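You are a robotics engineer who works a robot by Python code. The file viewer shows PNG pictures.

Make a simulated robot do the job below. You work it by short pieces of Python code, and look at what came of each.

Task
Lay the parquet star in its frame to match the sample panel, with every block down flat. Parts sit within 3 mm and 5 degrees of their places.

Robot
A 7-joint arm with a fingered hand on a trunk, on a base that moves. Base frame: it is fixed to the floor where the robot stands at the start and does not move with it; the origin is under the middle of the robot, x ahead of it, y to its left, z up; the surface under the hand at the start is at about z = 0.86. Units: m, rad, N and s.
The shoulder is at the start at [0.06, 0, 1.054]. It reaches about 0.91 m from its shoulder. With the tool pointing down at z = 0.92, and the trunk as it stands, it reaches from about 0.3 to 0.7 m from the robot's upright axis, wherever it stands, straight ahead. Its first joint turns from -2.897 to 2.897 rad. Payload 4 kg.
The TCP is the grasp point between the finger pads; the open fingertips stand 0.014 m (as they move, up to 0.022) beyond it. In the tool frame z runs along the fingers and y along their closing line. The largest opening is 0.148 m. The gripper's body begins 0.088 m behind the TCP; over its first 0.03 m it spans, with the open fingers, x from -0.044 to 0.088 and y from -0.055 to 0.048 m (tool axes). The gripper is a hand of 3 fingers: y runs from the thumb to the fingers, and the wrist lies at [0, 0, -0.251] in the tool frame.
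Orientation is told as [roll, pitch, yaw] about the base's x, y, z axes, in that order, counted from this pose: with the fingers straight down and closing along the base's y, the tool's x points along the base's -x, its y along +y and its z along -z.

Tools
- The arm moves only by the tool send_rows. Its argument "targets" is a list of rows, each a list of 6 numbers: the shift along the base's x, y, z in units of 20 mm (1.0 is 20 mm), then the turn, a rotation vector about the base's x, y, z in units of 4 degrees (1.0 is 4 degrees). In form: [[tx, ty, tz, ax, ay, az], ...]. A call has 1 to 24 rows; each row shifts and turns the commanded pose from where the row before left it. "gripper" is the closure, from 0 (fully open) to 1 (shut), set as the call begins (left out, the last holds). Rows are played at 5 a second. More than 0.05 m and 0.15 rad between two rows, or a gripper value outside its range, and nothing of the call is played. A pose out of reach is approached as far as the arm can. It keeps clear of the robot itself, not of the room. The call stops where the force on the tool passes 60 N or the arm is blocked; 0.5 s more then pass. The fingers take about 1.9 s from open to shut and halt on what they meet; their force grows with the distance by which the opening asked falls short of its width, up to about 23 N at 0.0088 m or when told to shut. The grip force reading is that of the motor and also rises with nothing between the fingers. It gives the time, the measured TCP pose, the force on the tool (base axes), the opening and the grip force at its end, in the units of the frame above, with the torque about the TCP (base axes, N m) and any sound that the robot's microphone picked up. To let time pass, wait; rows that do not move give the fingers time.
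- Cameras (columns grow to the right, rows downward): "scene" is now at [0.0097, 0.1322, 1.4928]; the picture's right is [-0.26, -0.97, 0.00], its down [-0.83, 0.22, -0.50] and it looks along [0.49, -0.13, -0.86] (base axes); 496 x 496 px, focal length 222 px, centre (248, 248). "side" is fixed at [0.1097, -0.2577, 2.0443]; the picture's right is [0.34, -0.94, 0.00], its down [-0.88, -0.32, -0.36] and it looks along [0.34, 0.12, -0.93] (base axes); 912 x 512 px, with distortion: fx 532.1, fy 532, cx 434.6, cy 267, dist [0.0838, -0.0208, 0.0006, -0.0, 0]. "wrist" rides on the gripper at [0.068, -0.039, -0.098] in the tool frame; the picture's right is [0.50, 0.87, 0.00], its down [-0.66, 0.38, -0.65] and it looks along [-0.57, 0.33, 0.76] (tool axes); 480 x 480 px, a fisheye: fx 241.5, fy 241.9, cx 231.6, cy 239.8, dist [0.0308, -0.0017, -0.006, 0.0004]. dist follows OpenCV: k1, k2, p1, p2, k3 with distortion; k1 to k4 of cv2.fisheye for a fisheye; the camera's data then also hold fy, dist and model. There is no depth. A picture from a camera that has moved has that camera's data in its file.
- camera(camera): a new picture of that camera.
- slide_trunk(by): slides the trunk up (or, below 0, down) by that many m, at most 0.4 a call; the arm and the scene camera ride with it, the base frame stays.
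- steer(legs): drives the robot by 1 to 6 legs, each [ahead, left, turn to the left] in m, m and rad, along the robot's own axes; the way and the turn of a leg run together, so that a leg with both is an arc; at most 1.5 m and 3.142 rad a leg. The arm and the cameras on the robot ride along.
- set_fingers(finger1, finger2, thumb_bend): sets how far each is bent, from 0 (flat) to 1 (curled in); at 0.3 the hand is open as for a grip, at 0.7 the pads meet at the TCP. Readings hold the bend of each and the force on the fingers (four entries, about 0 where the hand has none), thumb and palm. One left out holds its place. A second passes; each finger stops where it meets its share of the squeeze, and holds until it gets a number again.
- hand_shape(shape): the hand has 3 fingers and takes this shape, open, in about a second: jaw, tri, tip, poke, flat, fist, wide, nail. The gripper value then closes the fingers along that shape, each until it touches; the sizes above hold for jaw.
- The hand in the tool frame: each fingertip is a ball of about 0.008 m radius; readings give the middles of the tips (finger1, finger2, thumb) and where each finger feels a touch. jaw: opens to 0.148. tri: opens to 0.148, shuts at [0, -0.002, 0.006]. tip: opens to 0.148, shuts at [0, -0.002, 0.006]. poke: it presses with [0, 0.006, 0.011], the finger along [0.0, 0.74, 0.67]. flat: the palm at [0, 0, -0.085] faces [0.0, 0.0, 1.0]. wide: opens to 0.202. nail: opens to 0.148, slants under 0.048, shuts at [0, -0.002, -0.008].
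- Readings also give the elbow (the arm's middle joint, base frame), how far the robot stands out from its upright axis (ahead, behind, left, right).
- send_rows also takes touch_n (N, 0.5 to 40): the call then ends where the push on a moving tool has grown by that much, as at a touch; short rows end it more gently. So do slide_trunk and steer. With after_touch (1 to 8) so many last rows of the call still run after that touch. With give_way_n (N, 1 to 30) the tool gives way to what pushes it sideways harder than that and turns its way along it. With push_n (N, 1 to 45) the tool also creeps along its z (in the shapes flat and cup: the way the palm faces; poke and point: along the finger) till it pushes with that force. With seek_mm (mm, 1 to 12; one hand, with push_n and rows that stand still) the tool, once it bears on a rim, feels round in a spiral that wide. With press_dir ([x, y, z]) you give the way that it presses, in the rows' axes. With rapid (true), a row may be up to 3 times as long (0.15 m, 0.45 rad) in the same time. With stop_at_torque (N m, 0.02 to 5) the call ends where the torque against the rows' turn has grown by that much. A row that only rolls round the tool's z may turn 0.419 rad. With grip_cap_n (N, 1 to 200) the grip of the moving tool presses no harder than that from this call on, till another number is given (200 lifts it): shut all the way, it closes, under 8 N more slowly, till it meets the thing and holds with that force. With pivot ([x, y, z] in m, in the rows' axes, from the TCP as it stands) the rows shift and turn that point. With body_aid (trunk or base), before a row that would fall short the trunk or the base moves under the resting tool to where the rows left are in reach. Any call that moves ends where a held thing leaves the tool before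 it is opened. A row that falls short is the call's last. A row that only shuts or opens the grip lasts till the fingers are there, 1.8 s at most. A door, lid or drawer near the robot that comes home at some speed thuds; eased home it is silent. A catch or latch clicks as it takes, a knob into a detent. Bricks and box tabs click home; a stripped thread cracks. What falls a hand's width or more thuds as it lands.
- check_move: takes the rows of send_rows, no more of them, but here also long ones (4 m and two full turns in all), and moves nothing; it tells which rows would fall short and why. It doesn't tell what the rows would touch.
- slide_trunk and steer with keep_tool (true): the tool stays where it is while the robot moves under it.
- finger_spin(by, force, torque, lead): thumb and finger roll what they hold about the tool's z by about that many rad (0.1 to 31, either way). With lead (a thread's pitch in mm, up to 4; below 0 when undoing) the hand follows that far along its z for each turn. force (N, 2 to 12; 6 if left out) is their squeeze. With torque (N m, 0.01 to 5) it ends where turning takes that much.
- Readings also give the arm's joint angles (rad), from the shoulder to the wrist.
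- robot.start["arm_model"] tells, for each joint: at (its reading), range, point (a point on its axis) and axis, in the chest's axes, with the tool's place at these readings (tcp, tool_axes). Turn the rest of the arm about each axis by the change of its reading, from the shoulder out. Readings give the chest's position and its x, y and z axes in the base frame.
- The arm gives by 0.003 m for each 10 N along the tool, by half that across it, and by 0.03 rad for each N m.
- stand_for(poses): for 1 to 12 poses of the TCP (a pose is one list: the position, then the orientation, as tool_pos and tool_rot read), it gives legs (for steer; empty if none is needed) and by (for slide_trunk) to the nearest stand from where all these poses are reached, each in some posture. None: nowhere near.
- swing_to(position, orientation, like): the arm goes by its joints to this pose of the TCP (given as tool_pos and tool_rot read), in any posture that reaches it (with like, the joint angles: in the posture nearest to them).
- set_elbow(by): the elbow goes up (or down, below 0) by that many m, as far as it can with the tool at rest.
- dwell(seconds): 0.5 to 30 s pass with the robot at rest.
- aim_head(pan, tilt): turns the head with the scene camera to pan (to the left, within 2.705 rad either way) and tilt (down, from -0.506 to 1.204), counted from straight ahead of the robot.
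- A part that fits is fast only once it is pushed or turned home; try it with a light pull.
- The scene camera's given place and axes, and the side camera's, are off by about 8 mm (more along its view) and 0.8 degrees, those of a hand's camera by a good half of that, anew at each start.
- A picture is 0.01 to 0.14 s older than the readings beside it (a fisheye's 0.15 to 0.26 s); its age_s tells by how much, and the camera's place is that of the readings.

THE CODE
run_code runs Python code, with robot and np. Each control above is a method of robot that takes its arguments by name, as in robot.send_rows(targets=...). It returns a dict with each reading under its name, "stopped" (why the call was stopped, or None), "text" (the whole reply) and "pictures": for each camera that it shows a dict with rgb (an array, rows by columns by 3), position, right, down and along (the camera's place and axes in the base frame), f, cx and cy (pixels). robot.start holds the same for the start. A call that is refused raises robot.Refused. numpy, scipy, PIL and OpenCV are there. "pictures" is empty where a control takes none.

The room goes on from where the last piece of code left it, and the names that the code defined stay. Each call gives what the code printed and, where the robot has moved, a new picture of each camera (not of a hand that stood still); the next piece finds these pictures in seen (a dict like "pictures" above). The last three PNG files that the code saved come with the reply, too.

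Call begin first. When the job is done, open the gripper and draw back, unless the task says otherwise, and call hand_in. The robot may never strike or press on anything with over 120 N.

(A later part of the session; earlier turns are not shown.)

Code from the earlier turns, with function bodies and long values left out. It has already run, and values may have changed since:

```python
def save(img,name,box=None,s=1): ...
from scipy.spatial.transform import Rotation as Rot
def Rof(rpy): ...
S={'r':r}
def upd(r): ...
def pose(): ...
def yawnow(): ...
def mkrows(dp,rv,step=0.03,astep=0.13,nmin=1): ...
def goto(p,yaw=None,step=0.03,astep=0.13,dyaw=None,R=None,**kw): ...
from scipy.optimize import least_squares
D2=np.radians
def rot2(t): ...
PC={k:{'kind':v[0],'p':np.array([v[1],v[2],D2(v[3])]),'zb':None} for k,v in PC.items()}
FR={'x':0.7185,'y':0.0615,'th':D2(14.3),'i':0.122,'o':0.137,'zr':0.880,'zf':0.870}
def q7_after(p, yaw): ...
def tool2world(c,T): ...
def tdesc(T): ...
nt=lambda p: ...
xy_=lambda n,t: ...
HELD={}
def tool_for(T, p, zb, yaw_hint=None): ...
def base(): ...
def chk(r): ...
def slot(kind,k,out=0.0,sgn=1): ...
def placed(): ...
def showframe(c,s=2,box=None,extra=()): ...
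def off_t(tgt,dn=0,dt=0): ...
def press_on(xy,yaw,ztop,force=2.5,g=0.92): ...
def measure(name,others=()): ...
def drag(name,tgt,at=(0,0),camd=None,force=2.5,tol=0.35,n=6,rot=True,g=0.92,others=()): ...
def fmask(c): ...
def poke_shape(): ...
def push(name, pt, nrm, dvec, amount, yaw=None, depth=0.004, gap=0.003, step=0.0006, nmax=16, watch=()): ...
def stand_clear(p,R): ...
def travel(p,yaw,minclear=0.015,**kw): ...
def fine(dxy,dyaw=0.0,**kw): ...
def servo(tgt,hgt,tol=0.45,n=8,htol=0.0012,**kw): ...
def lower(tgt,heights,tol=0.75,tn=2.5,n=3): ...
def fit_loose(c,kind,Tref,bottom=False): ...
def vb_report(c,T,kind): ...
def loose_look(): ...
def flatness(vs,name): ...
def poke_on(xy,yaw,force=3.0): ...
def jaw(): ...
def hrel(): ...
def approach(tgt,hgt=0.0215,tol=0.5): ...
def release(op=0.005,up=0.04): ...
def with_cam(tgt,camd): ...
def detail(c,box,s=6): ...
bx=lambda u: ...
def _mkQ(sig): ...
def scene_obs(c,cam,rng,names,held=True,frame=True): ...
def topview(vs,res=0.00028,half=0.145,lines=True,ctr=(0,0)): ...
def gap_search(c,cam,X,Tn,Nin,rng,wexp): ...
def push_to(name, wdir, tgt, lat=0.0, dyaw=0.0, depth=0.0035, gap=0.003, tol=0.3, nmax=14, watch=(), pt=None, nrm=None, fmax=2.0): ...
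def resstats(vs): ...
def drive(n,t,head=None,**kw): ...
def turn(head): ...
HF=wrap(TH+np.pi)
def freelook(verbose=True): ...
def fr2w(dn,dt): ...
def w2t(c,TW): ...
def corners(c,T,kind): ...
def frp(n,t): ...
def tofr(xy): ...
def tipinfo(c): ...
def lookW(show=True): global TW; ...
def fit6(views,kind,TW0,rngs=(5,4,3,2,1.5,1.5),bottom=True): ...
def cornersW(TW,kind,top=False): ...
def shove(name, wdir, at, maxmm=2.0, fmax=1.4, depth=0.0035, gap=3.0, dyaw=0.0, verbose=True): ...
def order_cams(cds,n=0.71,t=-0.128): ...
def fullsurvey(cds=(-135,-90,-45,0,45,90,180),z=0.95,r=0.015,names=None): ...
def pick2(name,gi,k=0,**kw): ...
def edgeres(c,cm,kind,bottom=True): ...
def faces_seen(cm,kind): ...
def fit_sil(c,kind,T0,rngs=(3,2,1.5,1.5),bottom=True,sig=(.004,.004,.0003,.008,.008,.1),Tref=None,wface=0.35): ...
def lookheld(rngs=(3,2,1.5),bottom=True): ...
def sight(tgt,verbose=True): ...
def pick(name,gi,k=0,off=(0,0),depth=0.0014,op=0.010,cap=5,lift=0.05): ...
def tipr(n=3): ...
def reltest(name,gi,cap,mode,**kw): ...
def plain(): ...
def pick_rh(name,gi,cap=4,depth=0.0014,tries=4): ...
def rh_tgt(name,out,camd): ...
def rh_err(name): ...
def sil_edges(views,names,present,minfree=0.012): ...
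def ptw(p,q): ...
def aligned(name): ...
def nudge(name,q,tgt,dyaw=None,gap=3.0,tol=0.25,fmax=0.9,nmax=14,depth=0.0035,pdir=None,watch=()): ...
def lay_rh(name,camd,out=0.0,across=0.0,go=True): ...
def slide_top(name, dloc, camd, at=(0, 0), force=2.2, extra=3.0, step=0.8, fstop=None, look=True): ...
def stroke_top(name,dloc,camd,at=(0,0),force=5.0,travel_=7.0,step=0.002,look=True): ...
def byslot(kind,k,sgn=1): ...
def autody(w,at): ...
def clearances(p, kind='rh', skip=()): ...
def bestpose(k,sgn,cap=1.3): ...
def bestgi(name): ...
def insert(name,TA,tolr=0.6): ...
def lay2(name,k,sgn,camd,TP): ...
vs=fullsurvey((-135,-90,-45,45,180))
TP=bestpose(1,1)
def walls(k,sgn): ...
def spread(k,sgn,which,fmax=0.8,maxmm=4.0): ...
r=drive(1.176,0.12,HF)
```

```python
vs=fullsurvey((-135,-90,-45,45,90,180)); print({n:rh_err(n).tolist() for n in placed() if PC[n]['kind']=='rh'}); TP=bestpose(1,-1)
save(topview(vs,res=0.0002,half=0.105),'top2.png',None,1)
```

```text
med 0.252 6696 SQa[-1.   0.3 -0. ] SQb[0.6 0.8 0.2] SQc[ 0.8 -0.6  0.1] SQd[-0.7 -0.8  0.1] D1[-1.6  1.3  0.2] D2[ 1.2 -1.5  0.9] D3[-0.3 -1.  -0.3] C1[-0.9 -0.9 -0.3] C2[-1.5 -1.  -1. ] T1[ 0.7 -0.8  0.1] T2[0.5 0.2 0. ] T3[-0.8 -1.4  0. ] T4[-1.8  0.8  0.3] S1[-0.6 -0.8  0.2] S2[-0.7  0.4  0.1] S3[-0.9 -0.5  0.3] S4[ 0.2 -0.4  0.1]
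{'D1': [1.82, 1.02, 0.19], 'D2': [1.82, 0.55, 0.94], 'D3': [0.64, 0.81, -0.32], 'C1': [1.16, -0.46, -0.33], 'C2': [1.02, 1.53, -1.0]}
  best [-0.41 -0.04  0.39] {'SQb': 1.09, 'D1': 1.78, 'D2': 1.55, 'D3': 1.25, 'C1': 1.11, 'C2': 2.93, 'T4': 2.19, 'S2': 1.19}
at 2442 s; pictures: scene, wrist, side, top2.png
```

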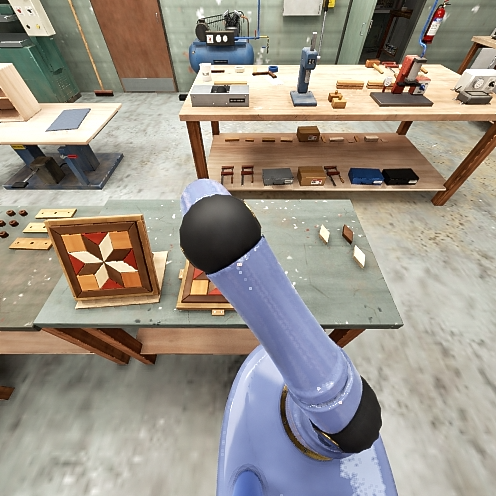

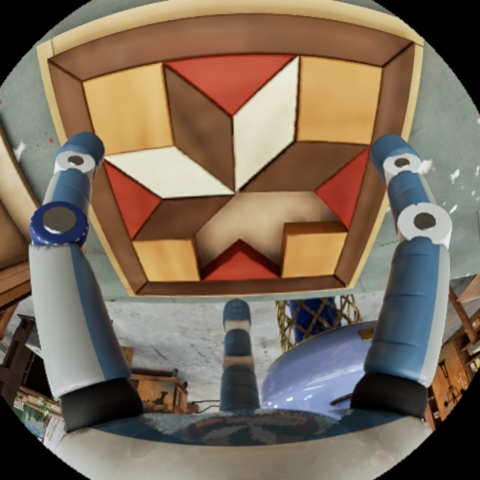

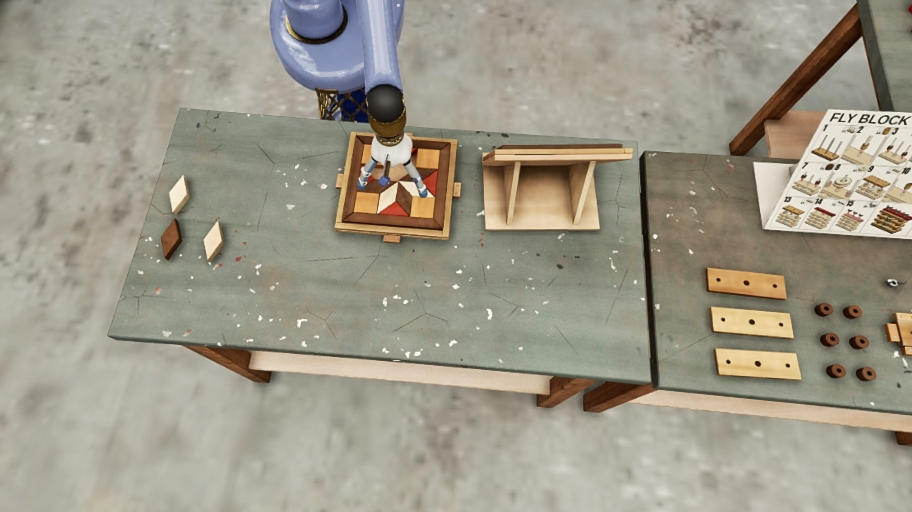

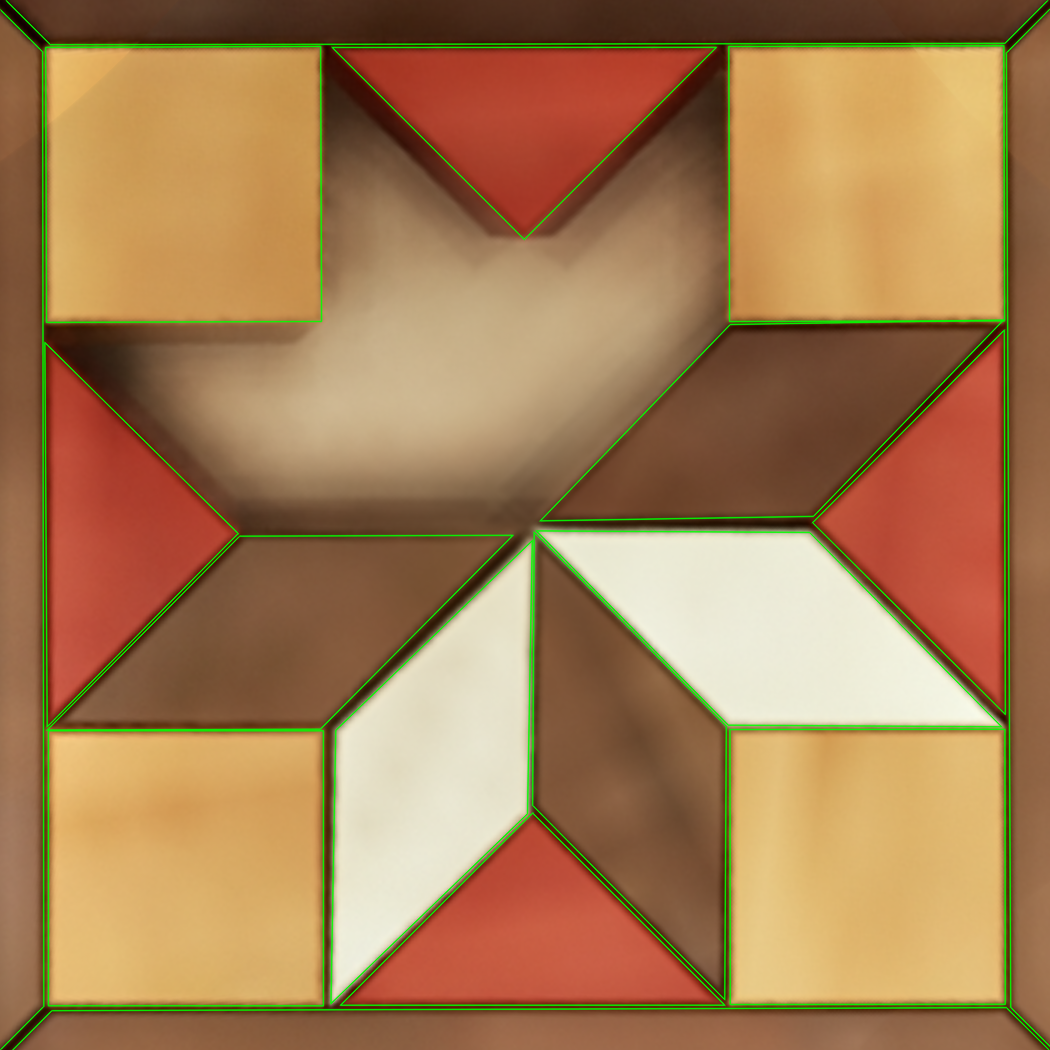

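```python
TP2=off_t(TP,dn=-0.25,dt=-0.1); print(clearances(TP2))
TA=lay2('C4',1,-1,-79,TP2)
```

```text
{'SQb': 1.34, 'D1': 1.53, 'D2': 1.66, 'D3': 1.14, 'C1': 0.85, 'C2': 2.68, 'T4': 2.08, 'S2': 1.29}
  C4 {'gi': 0.0, 'k': 0.0, 'yaw': 15.0, 'cam': -146.0, 'clear': 55.3, 'q7': 0.96}
  C4 {'gi': 1.0, 'k': 0.0, 'yaw': -165.0, 'cam': 34.0, 'clear': 25.2, 'q7': -2.18}
C4 [426.8 414.1] 15.2 moved [0.5 1.1] (105, 0.21)
  at grip: off [ 0.  -0.7 -0. ] -0.3 (105, 0.12) in hand t=[ 0.3 -3.2 22.6] rpy=[ 0.1  0.4 -0.3]
  grip [4.2, 3.7] [3.  1.6 4.3]
  held in hand t=[ 2.8 -4.3 22.6] rpy=[ 0.4  0.3 -2. ] (86, 0.12, 0.54) ff [3.1 1.6 4.5] r [29.2 25.7 30.4]
  off-centre grip, setting down again
C4 [424.2 410.1] 14.6 moved [-1.6 -1.7] (105, 0.23)
  at grip: off [-0.1 -0.1  0.2] -0.2 (105, 0.14) in hand t=[ 0.1 -2.6 22.4] rpy=[ 0.1  0.  -0.2]
  grip [3.7, 4.2] [2.6 2.2 4.2]
  held in hand t=[-0.  -3.7 22.4] rpy=[ 0.3 -0.2  0.2] (85, 0.11, 0.53) ff [2.5 2.1 4.4] r [28.9 28.7 31.6]
  off-centre grip, setting down again
C4 [424.9 408.3] 14.9 moved [-1.4 -1.1] (105, 0.16)
  at grip: off [0.3 0.1 0.1] 0.1 (105, 0.16) in hand t=[-0.4 -2.5 22.5] rpy=[ 0.  -0.2  0.1]
  grip [4.2, 3.9] [2.6 3.3 5. ]
  held in hand t=[-0.1 -2.8 22.4] rpy=[ 0.3 -0.5  0.2] (86, 0.1, 0.56) ff [2.6 3.7 5.7] r [29.2 28.4 29.9]
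  err [-0.46 -0.67  0.67] h 30.1 tilt [ 0.4 -0.2] (83, 0.18, 0.59) (45, 490, 0.24) inhand [ 0.6 -2.9 22.4]
  err [0.04 0.12 0.12] h 20.4 tilt [ 0.4 -0.2] (62, 0.13, 0.65) (51, 462, 0.25) inhand [ 0.5 -2.9 22.4]
True {'SQb': 1.29, 'D1': 1.55, 'D2': 1.61, 'D3': 1.22, 'C1': 1.0, 'C2': 2.84, 'T4': 1.92, 'S2': 1.12}
  err [ 0.65 -0.38  0.15] h 16.4 tilt [ 0.4 -0.2] (61, 0.15, 0.65) (51, 470, 0.25) inhand [ 0.5 -2.9 22.4]
  err [-0.43  0.88  0.18] h 16.1 tilt [ 0.5 -0.7] (62, 0.13, 0.65) (50, 450, 0.24) inhand [ 0.5 -2.9 22.3]
  err [ 0.02 -0.09 -0.88] h 16.1 tilt [ 0.4 -0.2] (62, 0.19, 0.72) (50, 458, 0.24) inhand [ 0.3 -2.9 22.3]
  err [-0.22 -0.31 -0.86] h 12.6 tilt [ 0.4 -0.2] (62, 0.16, 0.72) (50, 449, 0.24) inhand [ 0.3 -2.9 22.4]
  err [-0.33 -0.41 -0.35] h 12.2 tilt [ 0.3 -0.3] (62, 0.18, 0.72) (51, 456, 0.24) inhand [ 0.3 -2.8 22.4]
  err [ 0.06  0.95 -0.27] h 12.3 tilt [ 0.5 -0.5] (62, 0.18, 0.75) (50, 451, 0.25) inhand [ 0.3 -2.9 22.4]
True dF [ 0.  -0.  -0.4] in-hand change [-0.1  0.   0. ] finger change [-0.5  0.1 -0.3] {'SQb': 1.25, 'D1': 1.57, 'D2': 2.52, 'D3': 2.18, 'C1': 1.04, 'C2': 3.29, 'T4': 1.46, 'S2': 0.43}
  C4 lies at [ 0.83  0.92 -0.11] free fit: h -0.1 tilt [ 0.6 -0.1] (59, 725, 0.23) (84, 0.13)
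along, across, deg [ 1.17 -0.42 -0.11]
at 2513 s; pictures: scene, wrist, side, a.png
```

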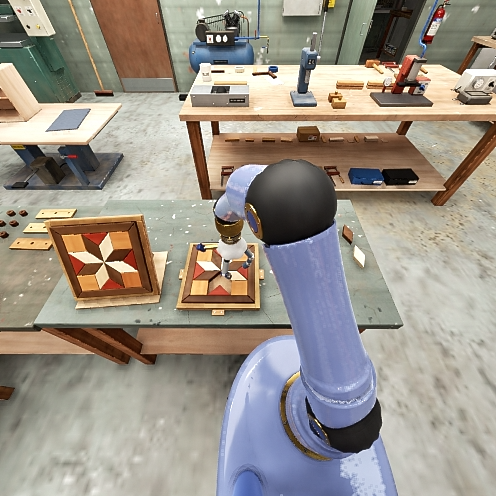

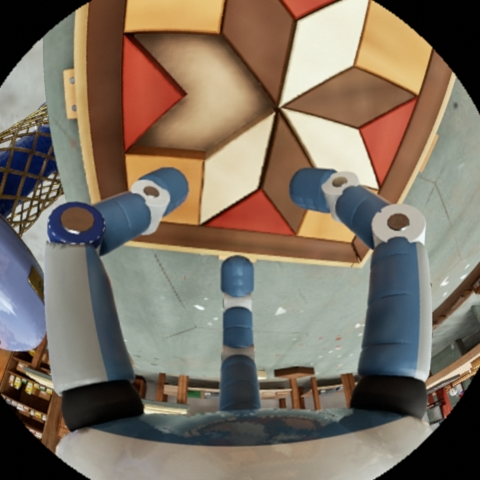

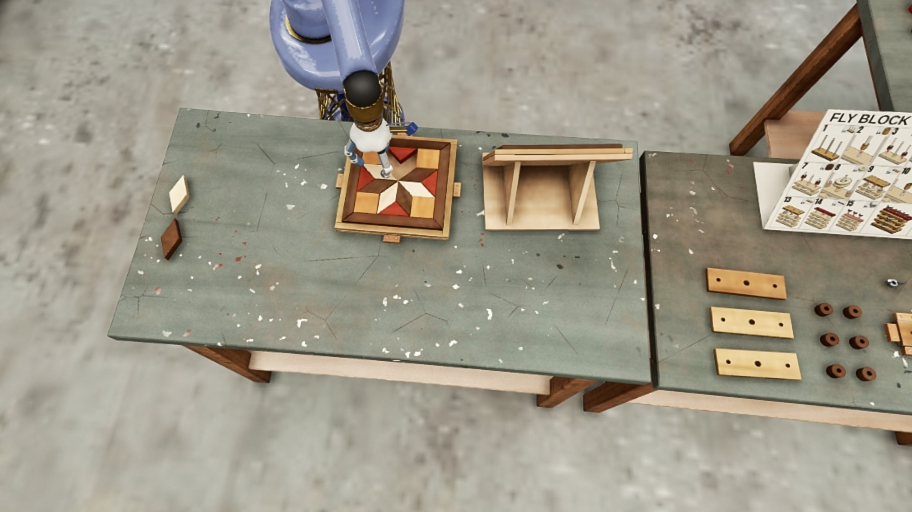

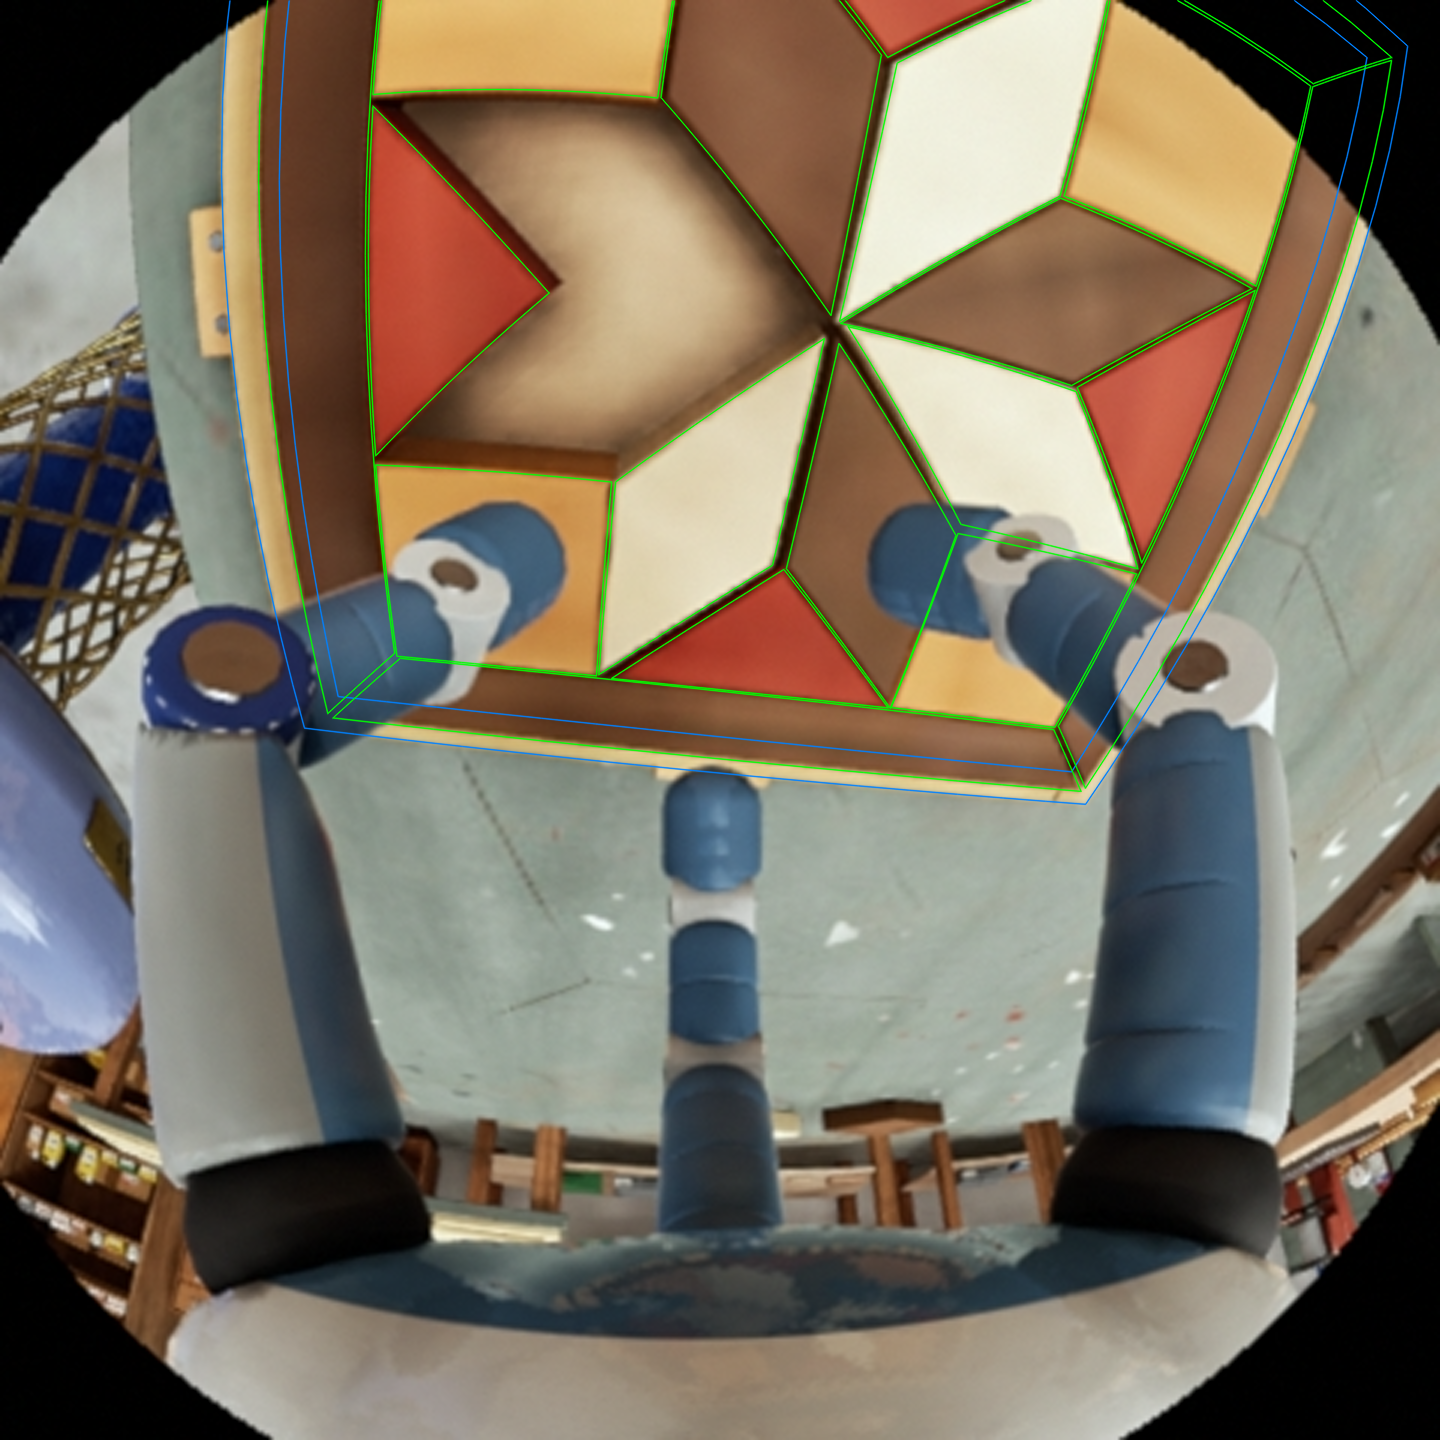

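```python
spread(0,1,['tri'])
jaw(); vs=fullsurvey((-135,-90,-45,45,90,180)); print({n:rh_err(n).tolist() for n in placed() if PC[n]['kind']=='rh'}); TP=bestpose(0,1)
save(topview(vs,res=0.0002,half=0.105),'top2.png',None,1)
```

```text
shove T2 [ 0.70710678 -0.70710678] [0.0, 0.1, 0.1, 0.0, 0.0, 0.1, 0.2, 0.1, 0.9] past contact 3.6 now [ 0.61 -1.53  0.28] (51, 774, 0.23)
  med 0.234 5786 SQa[-0.9  0.2  0.1] SQb[ 0.8  0.7 -0.1] SQc[ 0.7 -0.7  0.3] SQd[-0.7 -0.8  0.1] D1[-2.1  1.5  0.6] D2[ 1.1 -1.4  0.5] D3[-0.4 -0.8  0.2] C1[-0.8 -0.9 -0.3] C2[-1.4 -1.1 -1.1] C4[ 0.7  1.1 -0.3] T1[ 0.7 -0.8  0.1] T2[ 0.6 -1.5  0. ] T3[-0.8 -1.5 -0. ] T4[-1.8  0.8  0. ] S1[-0.6 -2.4 -0.4] S2[-0.6  0.3  0.1] S3[-0.9 -0.5  0.2] S4[ 0.2 -0.4  0. ]
{'D1': [2.15, 1.33, 0.61], 'D2': [1.68, 0.49, 0.52], 'D3': [0.64, 0.62, 0.23], 'C1': [1.15, -0.33, -0.26], 'C2': [0.85, 1.53, -1.08], 'C4': [1.27, -0.18, -0.31]}
  best [-0.23 -0.59  0.57] {'SQb': 1.11, 'D1': 3.72, 'D2': 0.94, 'D3': 1.1, 'C1': 1.26, 'C2': 2.53, 'C4': 0.97, 'T2': 1.26, 'S4': 0.87}
at 2550 s; pictures: scene, wrist, side, top2.png
```

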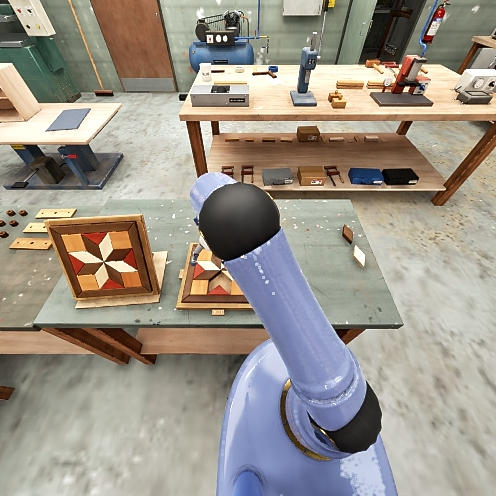

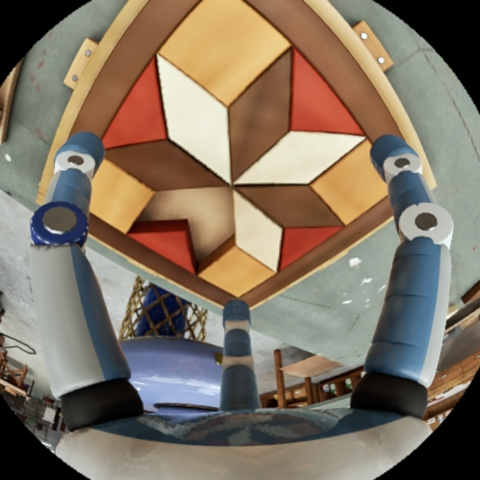

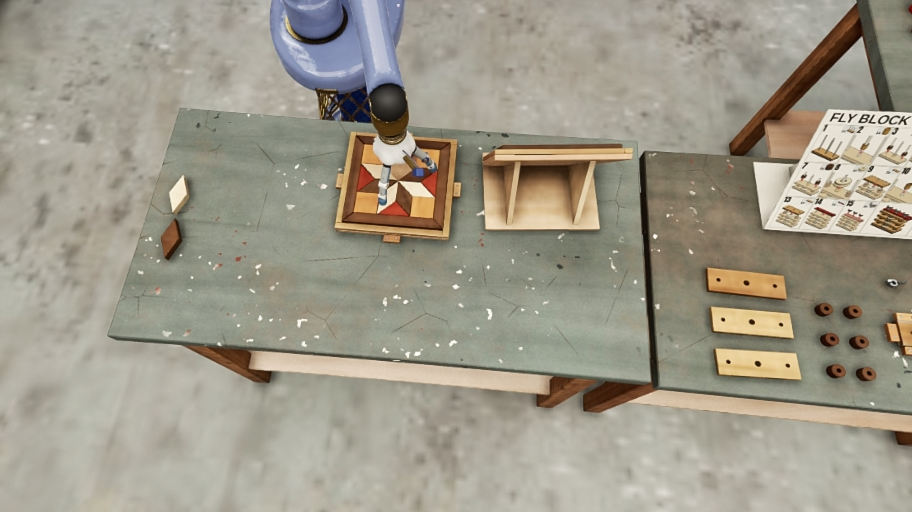

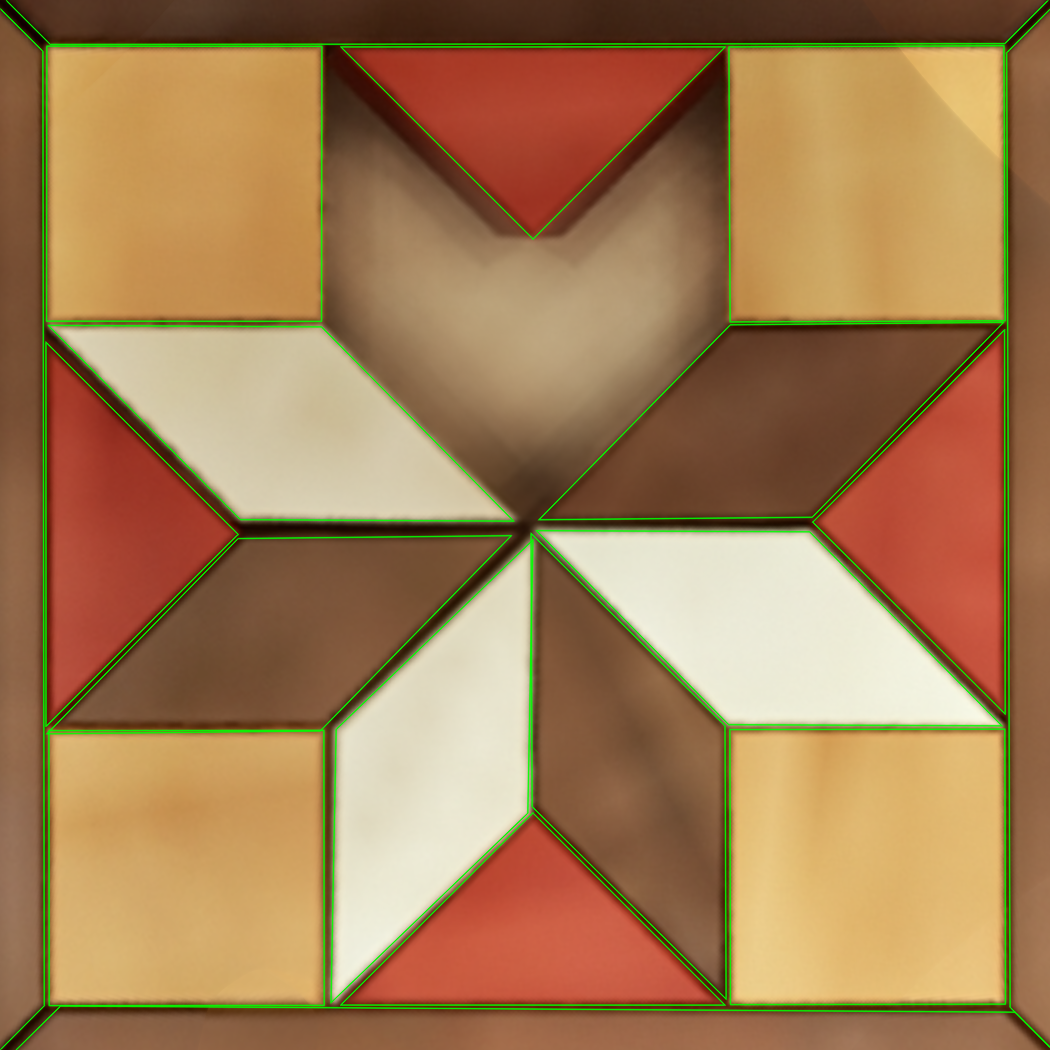

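```python
PC['S1']['p']=off_t(slot('st',2),-0.5,-1.0)
TA=lay2('D4',0,1,-124,TP)
```

```text
D4 {'gi': 0.0, 'k': 0.0, 'yaw': 17.0, 'cam': -144.0, 'clear': 22.2, 'q7': 0.88}
  D4 {'gi': 1.0, 'k': 0.0, 'yaw': -163.0, 'cam': 36.0, 'clear': 33.5, 'q7': -2.25}
D4 [399.3 509. ] 17.0 moved [-1.7 -0.7] (105, 0.14)
  at grip: off [0.2 0.4 0.1] 0.3 (100, 0.23) in hand t=[-0.4 -2.2 22.5] rpy=[-0.  -0.1  0.3]
  grip [3.8, 4.4] [3.3 3.1 5.5]
  held in hand t=[-0.9 -3.  22.4] rpy=[ 0.1 -0.1 -0.5] (82, 0.15, 0.55) ff [3.3 2.9 5.5] r [27.4 29.4 30.3]
numpy/_core/fromnumeric.py:3860: RuntimeWarning: Mean of empty slice.
  return _methods._mean(a, axis=axis, dtype=dtype,
numpy/_core/_methods.py:144: RuntimeWarning: invalid value encountered in scalar divide
  ret = ret.dtype.type(ret / rcount)
  err [-240.52  484.05  -21.01] h 51.9 tilt [ 0.2 -0.5] (81, 0.1, 0.66) (0, 0, nan) inhand [-0.8 -2.9 22.4]
Traceback (most recent call last):
  File "code141", line 2, in <module>
    TA=lay2('D4',0,1,-124,TP)
  File "code135", line 4, in lay2
    TA=with_cam(TP,camd); ok=approach(TA,tol=0.5); cl=clearances(tool2world(S['c'],HELD['T'])[0]); print(ok,cl)
                             ~~~~~~~~^^^^^^^^^^^^
  File "code55", line 9, in approach
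    return servo(tgt,hgt,tol=tol,n=6)
  File "code48", line 9, in servo
    if np.linalg.norm(e[:2])>8 or abs(e[2])>8: raise Halt('large error')
                                               ^^^^^^^^^^^^^^^^^^^^^^^^^
Halt: large error
at 2573 s; pictures: scene, wrist, side
```

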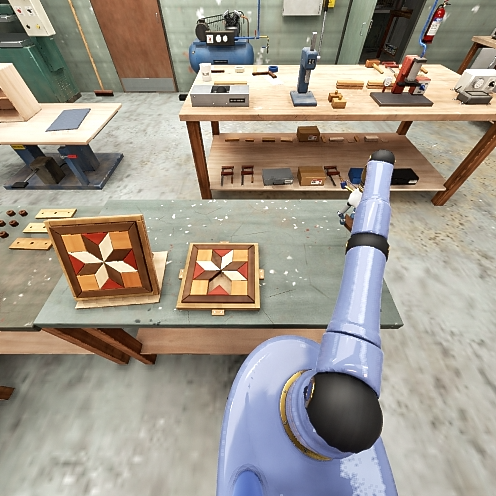

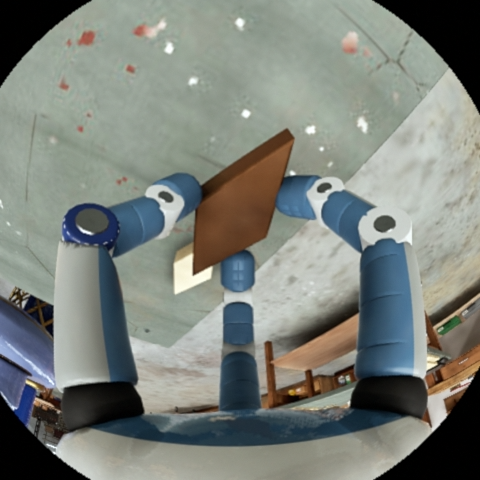

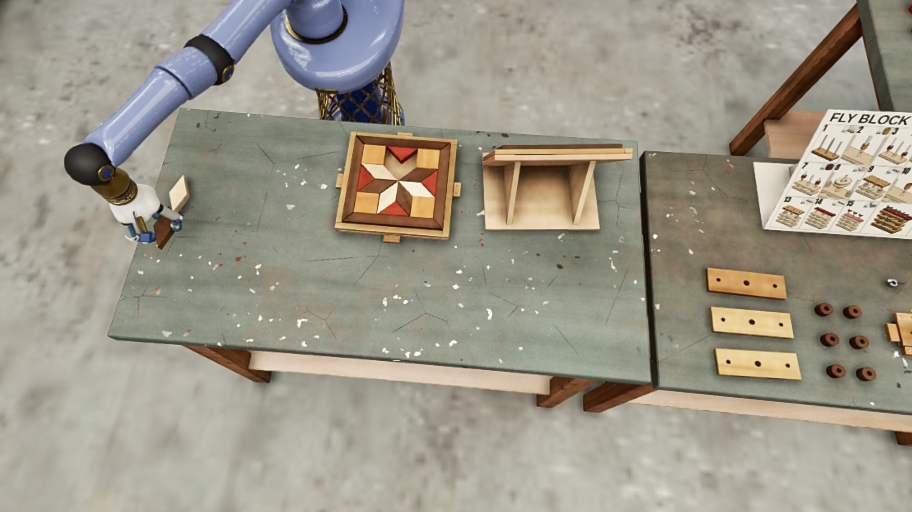

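```python
print(S['r']['text'])
print(pose())
import inspect as _insp
```

```text
clock: 2572.8
tool_pos: [0.4026, 0.4977, 0.9468]
tool_rot: [0.001, -0.009, 0.299]
force: [-0.4, -0.9, -1.0]
mean force: [-0.07, -0.48, -0.4]
moment: [-0.01, 0.03, -0.01]
gripper_width: 0.0436
grip_force: 4.0
shape: jaw
bend: [0.59, 0.59, 0.58]
finger forces: [3.2, 2.9, 0.0, 0.1, 5.4, 0.0]
fingertips: [[0.0231, 0.0147, 0.0048], [-0.0252, 0.0151, 0.0047], [0.0002, -0.0303, 0.0066]]
touch: [[0.022, 0.0093, 0.0057], [-0.023, 0.0086, 0.0051], [-0.0007, -0.0233, 0.0062]]
joint angles: [0.391, 1.442, -0.281, 0.066, 0.274, 1.644, 1.121]
elbow: [0.72, 0.4584, 1.1398]
trunk travel left (down, up): [-0.568, 0.022]
robot x, y, heading: [1.1145, 0.4151, -2.883]
stands out: [0.759, 0.327, 0.329, 0.306]
chest position: [1.1103, 0.4184, 1.1328]
chest axes: [[-0.9668, -0.2556, -0.0002], [0.2556, -0.9668, 0.0001], [-0.0002, 0.0, 1.0]]
head pan, tilt: [0.002, 0.901]
stops so far: 1
(array([0.4026, 0.4977, 0.9468]), array([[-0.95559283, -0.29457318,  0.008306  ],
       [-0.29455279,  0.9556284 ,  0.00360668],
       [-0.00899988,  0.00099996, -0.999959  ]]))
at 2573 s; pictures: none, as the robot has not moved
```

```python
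p0,R0=pose()
print(nt(p0))
p,yaw=tool_for(HELD['T'],TA,FR['zf']+0.03); print(p,yaw,nt(p), yawnow())
b=np.array([1.1145,0.4151]); d=(b-p0[:2]); d/=np.linalg.norm(d)
for dp in ([*(d*0.03),0],[*(d*0.08),0],[*(p[:2]-p0[:2]),0]):
    r=robot.check_move(targets=[[float(v) for v in x] for x in mkrows(np.array(dp),[0,0,0],0.02,0.1)])
    print(dp,r['text'])
for j in robot.start['arm_model'] if isinstance(robot.start['arm_model'],list) else [robot.start['arm_model']]: print(j)
```

```text
[0.517038   0.37744371]
[0.72279811 0.10785516 0.92540055] 1.148929389549071 [ 0.7262279  -0.08162645] 0.299
[np.float64(0.02980008047369893), np.float64(-0.0034576297894753903), 0] would fall short: row 1, 2 (row 1: joint 4 at its end (1 is at the shoulder); short by 0.014 m and 0.0 rad; another posture of the arm reaches the last pose; with body_aid the robot looks for a place from which the rows are in reach)
fingertips at the last pose, as now bent (base frame): [[0.405, 0.502, 0.942], [0.452, 0.516, 0.942], [0.441, 0.466, 0.941]]
[np.float64(0.07946688126319715), np.float64(-0.009220346105267707), 0] would fall short: row 1, 2, 3, 4 (row 1: joint 4 at its end (1 is at the shoulder); short by 0.02 m and 0.0 rad; another posture of the arm reaches the last pose; with body_aid the robot looks for a place from which the rows are in reach)
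fingertips at the last pose, as now bent (base frame): [[0.455, 0.496, 0.942], [0.502, 0.51, 0.942], [0.491, 0.46, 0.941]]
Traceback (most recent call last):
  File "code143", line 6, in <module>
    r=robot.check_move(targets=[[float(v) for v in x] for x in mkrows(np.array(dp),[0,0,0],0.02,0.1)])
Refused: the rows must be a list of 1 to 24 entries
at 2573 s; pictures: scene, wrist, side
```

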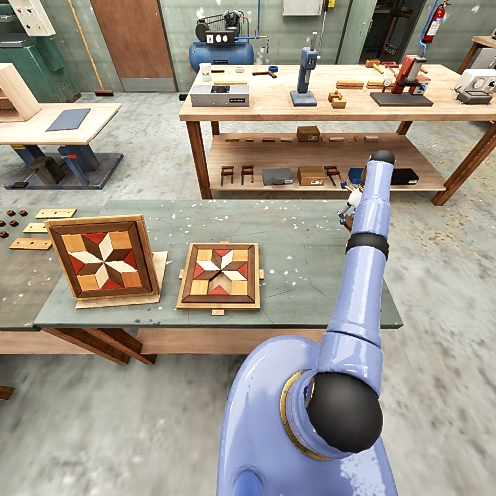

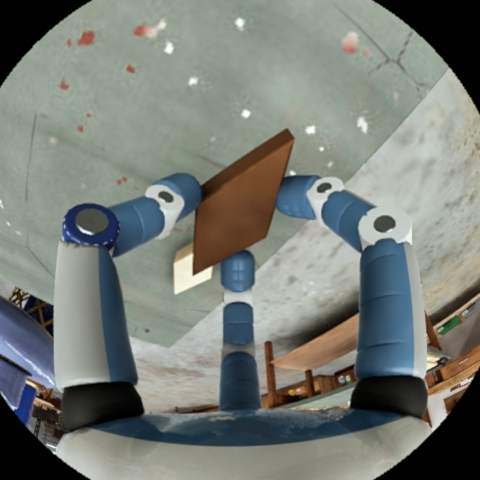

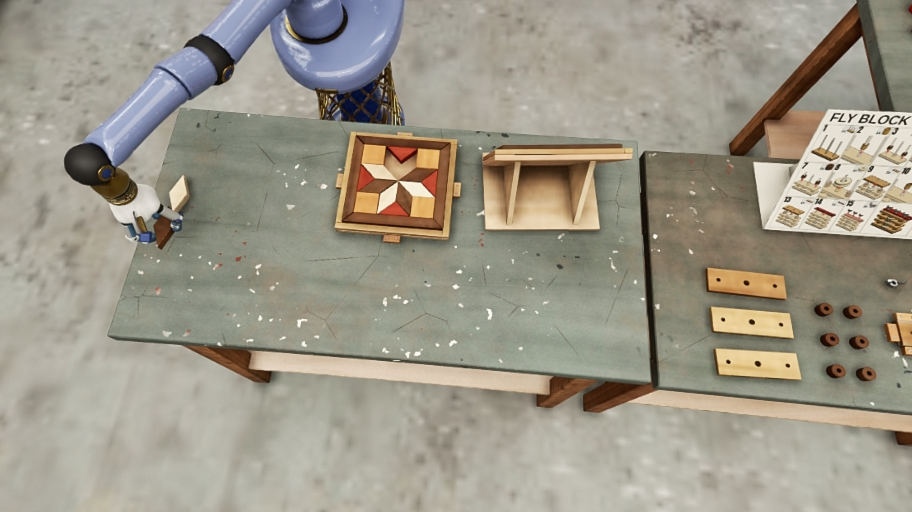

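```python
am=robot.start['arm_model']
def fk(q,r=None):
    r=r or S['r']
    Rr=np.eye(3); tr=np.zeros(3)
    for i in range(7):
        ax=np.array(am['axis'][i]); ax/=np.linalg.norm(ax); pt=np.array(am['point'][i])
        Ri=Rot.from_rotvec(ax*(q[i]-am['at'][i])).as_matrix(); ti=pt-Ri@pt
        tr=Rr@ti+tr; Rr=Rr@Ri
    pc=Rr@np.array(am['tcp'])+tr; Rc=Rr@np.array(am['tool_axes']).T
    A=np.array(r['chest axes']).T
    return A@pc+np.array(r['chest position']), A@Rc
q0=np.array(S['r']['joint angles']); print(fk(q0),pose())
def ik(p,R,qs,w=0.02):
    def f(q):
        pp,RR=fk(q); return np.r_[(pp-p)*10,Rot.from_matrix(RR@R.T).as_rotvec(),w*0.01*(q-qs)]
    lo=[x[0] for x in am['range']]; hi=[x[1] for x in am['range']]
    s=least_squares(f,np.clip(qs,np.array(lo)+1e-3,np.array(hi)-1e-3),bounds=(lo,hi)); return s.x,np.abs(s.fun[:6]).max()
p0,R0_=pose()
for dist,dzz in ((0.05,0.02),(0.1,0.03),(0.15,0.04)):
    pt=p0+np.r_[d*dist,dzz]
    qs=q0.copy(); qs[3]=1.1; qs[1]=0.9
    q1,e1=ik(pt,R0_,qs); print(dist,q1.round(2),e1)
    for s_ in np.linspace(0,1,9):
        pp,RR=fk(q0+(q1-q0)*s_); print('   ',nt(pp).round(3),pp[2].round(3),np.degrees(np.arccos(-RR[2,2])).round(1))
```

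```text
(array([0.40230785, 0.49694888, 0.94679881]), array([[-0.95572043, -0.29420299,  0.00876348],
       [-0.29418037,  0.95576   ,  0.0037926 ],
       [-0.00949598,  0.00099752, -0.99995448]])) (array([0.4026, 0.4977, 0.9468]), array([[-0.82631555, -0.56300281,  0.01518038],
       [-0.56292309,  0.82645469,  0.00949973],
       [-0.01789427, -0.00069561, -0.99983964]]))
0.05 [ 0.31  0.96 -0.2   0.99  0.16  1.22  0.75] 2.4178971258854154e-08
    [0.517 0.377] 0.947 0.5
    [0.516 0.38 ] 0.951 0.5
    [0.517 0.382] 0.955 0.5
    [0.521 0.382] 0.958 0.5
    [0.526 0.381] 0.961 0.6
    [0.533 0.378] 0.963 0.7
    [0.541 0.373] 0.965 0.8
    [0.551 0.367] 0.966 0.9
    [0.564 0.359] 0.967 1.0
0.1 [ 0.29  0.77 -0.19  1.31  0.13  1.09  0.74] 5.437047956382704e-08
    [0.517 0.377] 0.947 0.5
    [0.517 0.382] 0.954 0.5
    [0.52  0.385] 0.96 0.5
    [0.527 0.385] 0.965 0.5
    [0.538 0.381] 0.97 0.6
    [0.551 0.375] 0.973 0.6
    [0.568 0.366] 0.975 0.7
    [0.588 0.355] 0.977 0.9
    [0.61  0.341] 0.977 1.0
0.15 [ 0.28  0.61 -0.18  1.56  0.11  0.99  0.74] 6.970672691896896e-08
    [0.517 0.377] 0.947 0.5
    [0.518 0.384] 0.957 0.5
    [0.524 0.387] 0.966 0.5
    [0.535 0.386] 0.974 0.6
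    [0.551 0.381] 0.98 0.6
    [0.571 0.372] 0.984 0.7
    [0.595 0.359] 0.987 0.8
    [0.624 0.342] 0.988 0.9
    [0.657 0.322] 0.987 1.0
at 2573 s; pictures: none, as the robot has not moved
```

```python
R0=np.diag([-1.,1.,-1.])
print(pose())
pA,RA=pose(); RL_=Rof([0,0,yawnow()])
pt=pA+np.r_[d*0.1,0.03]
qs=q0.copy(); qs[3]=1.1; qs[1]=0.9
q1,e1=ik(pt,RL_,qs); print(q1.round(2),e1)
for s_ in np.linspace(0,1,9):
    pp,RR=fk(q0+(q1-q0)*s_); print('   ',nt(pp).round(3),pp[2].round(3),np.degrees(np.arccos(-RR[2,2])).round(1))
```

```text
(array([0.4026, 0.4977, 0.9468]), array([[-0.95559283, -0.29457318,  0.008306  ],
       [-0.29455279,  0.9556284 ,  0.00360668],
       [-0.00899988,  0.00099996, -0.999959  ]]))
[ 0.25  0.77 -0.26  1.33  0.2   1.07  0.99] 5.4933227058118116e-08
    [0.517 0.377] 0.947 0.5
    [0.516 0.38 ] 0.954 0.4
    [0.518 0.382] 0.96 0.4
    [0.525 0.381] 0.965 0.4
    [0.535 0.377] 0.97 0.4
    [0.549 0.372] 0.973 0.4
    [0.566 0.364] 0.975 0.3
    [0.586 0.353] 0.977 0.2
code146:9: RuntimeWarning: invalid value encountered in arccos
  pp,RR=fk(q0+(q1-q0)*s_); print('   ',nt(pp).round(3),pp[2].round(3),np.degrees(np.arccos(-RR[2,2])).round(1))
    [0.61  0.341] 0.977 nan
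at 2573 s; pictures: none, as the robot has not moved
```

```python
r=upd(robot.swing_to(position=[float(v) for v in pt],orientation=[0.0,0.0,float(yawnow())],like=[float(v) for v in q1]))
print(r['text'])
```

```text
clock: 2575.0
tool_pos: [0.5009, 0.4873, 0.9773]
tool_rot: [0.006, 0.003, 0.299]
force: [0.0, -0.1, -0.9]
moment: [0.0, 0.01, 0.0]
gripper_width: 0.0433
grip_force: 3.8
shape: jaw
bend: [0.59, 0.59, 0.58]
finger forces: [3.2, 2.8, 0.1, 0.1, 5.6, 0.0]
fingertips: [[0.0243, 0.0138, 0.0065], [-0.0252, 0.0151, 0.0047], [0.0002, -0.0303, 0.0066]]
touch: [[0.0218, 0.0092, 0.0054], [-0.0234, 0.0095, 0.0048], [-0.0015, -0.0235, 0.0063]]
joint angles: [0.23, 0.766, -0.29, 1.337, 0.227, 1.065, 0.979]
elbow: [0.7939, 0.406, 1.3497]
trunk travel left (down, up): [-0.568, 0.022]
robot x, y, heading: [1.1145, 0.4151, -2.883]
stands out: [0.664, 0.327, 0.329, 0.303]
chest position: [1.1103, 0.4184, 1.1325]
chest axes: [[-0.9668, -0.2556, -0.0001], [0.2556, -0.9668, 0.0], [-0.0001, 0.0, 1.0]]
head pan, tilt: [0.002, 0.901]
stops so far: 1
at 2575 s; pictures: scene, wrist, side
```

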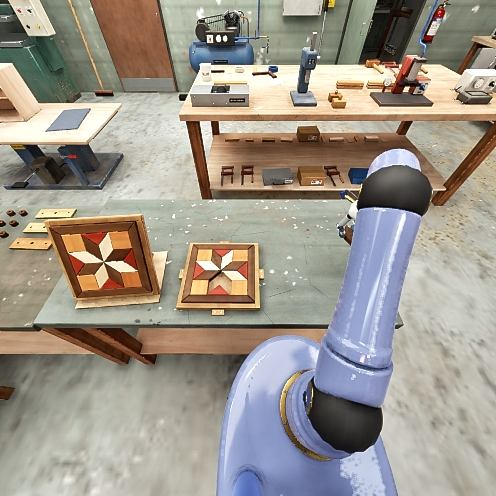

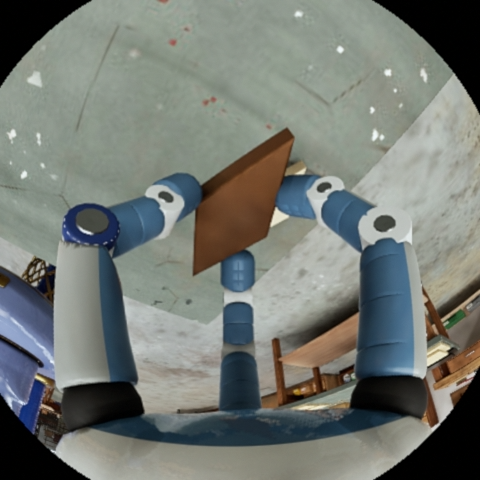

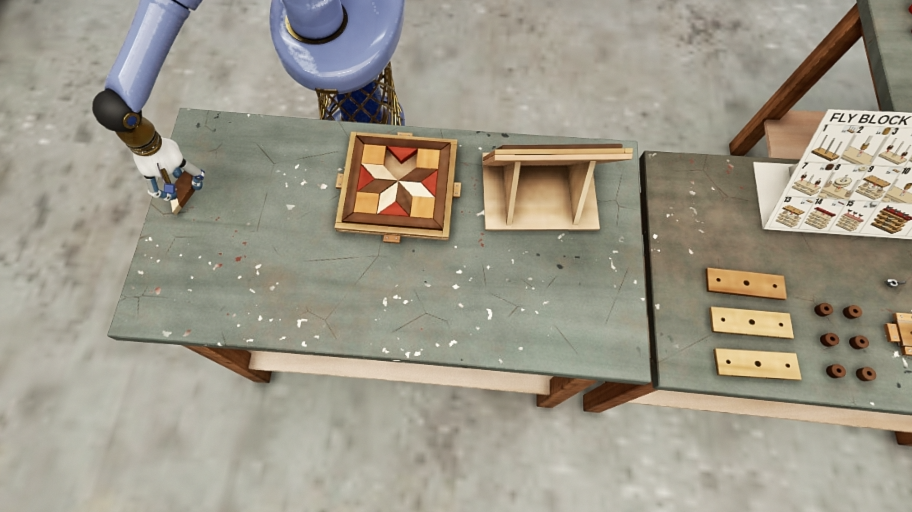

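```python
print(FR, nt(np.r_[FR['xy'],0]) if 'xy' in FR else '')
print(TP, clearances(TP), slot('rh',0,0,1) if False else '')
```

```text
{'x': np.float64(0.7191006302054663), 'y': np.float64(0.05781889372540407), 'th': np.float64(0.2580410230884726), 'i': 0.1218, 'o': 0.1372, 'zr': 0.8811, 'zf': 0.873} 
[0.76044551 0.08855091 0.66070946] {'SQb': 1.11, 'D1': 3.72, 'D2': 0.94, 'D3': 1.1, 'C1': 1.26, 'C2': 2.53, 'C4': 0.97, 'T2': 1.26, 'S4': 0.87} 
at 2575 s; pictures: none, as the robot has not moved
```

```python
c,q=lookheld(); print(q,tdesc(HELD['T']) if callable(tdesc) else '')
TA=with_cam(TP,-124)
p,yaw=tool_for(HELD['T'],TA,FR['zf']+0.03); print(q7_after(np.r_[p[:2],0.95],yaw))
ok=approach(TA,tol=0.5); print(ok,clearances(tool2world(S['c'],HELD['T'])[0]),S['r']['joint angles'])
save(showframe(S['c'],3),'a.png',None,1)
```

```text
(82, 0.06, 0.68) in hand t=[-0.6 -2.9 22.4] rpy=[ 0.1 -0.1  0. ]
(np.float64(0.3633556010601038), np.float64(1.5770934387573372))
  err [-0.55  0.28  0.75] h 29.4 tilt [ 0.1 -0. ] (82, 0.15, 0.53) (57, 649, 0.21) inhand [-0.3 -2.7 22.5]
  err [-0.56 -0.08 -0.01] h 22.0 tilt [ 0.  -0.1] (82, 0.11, 0.56) (51, 625, 0.22) inhand [-0.4 -2.8 22.5]
  err [ 0.29 -0.24  0.04] h 21.7 tilt [ 0.  -0.1] (83, 0.14, 0.56) (50, 630, 0.22) inhand [-0.4 -2.8 22.5]
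True {'SQb': 1.32, 'D1': 4.12, 'D2': 0.67, 'D3': 1.5, 'C1': 1.56, 'C2': 2.56, 'C4': 1.33, 'T2': 0.88, 'S4': 0.59} [-0.644, 0.543, -0.105, 1.95, 0.089, 0.654, 1.662]
at 2585 s; pictures: scene, wrist, side, a.png
```

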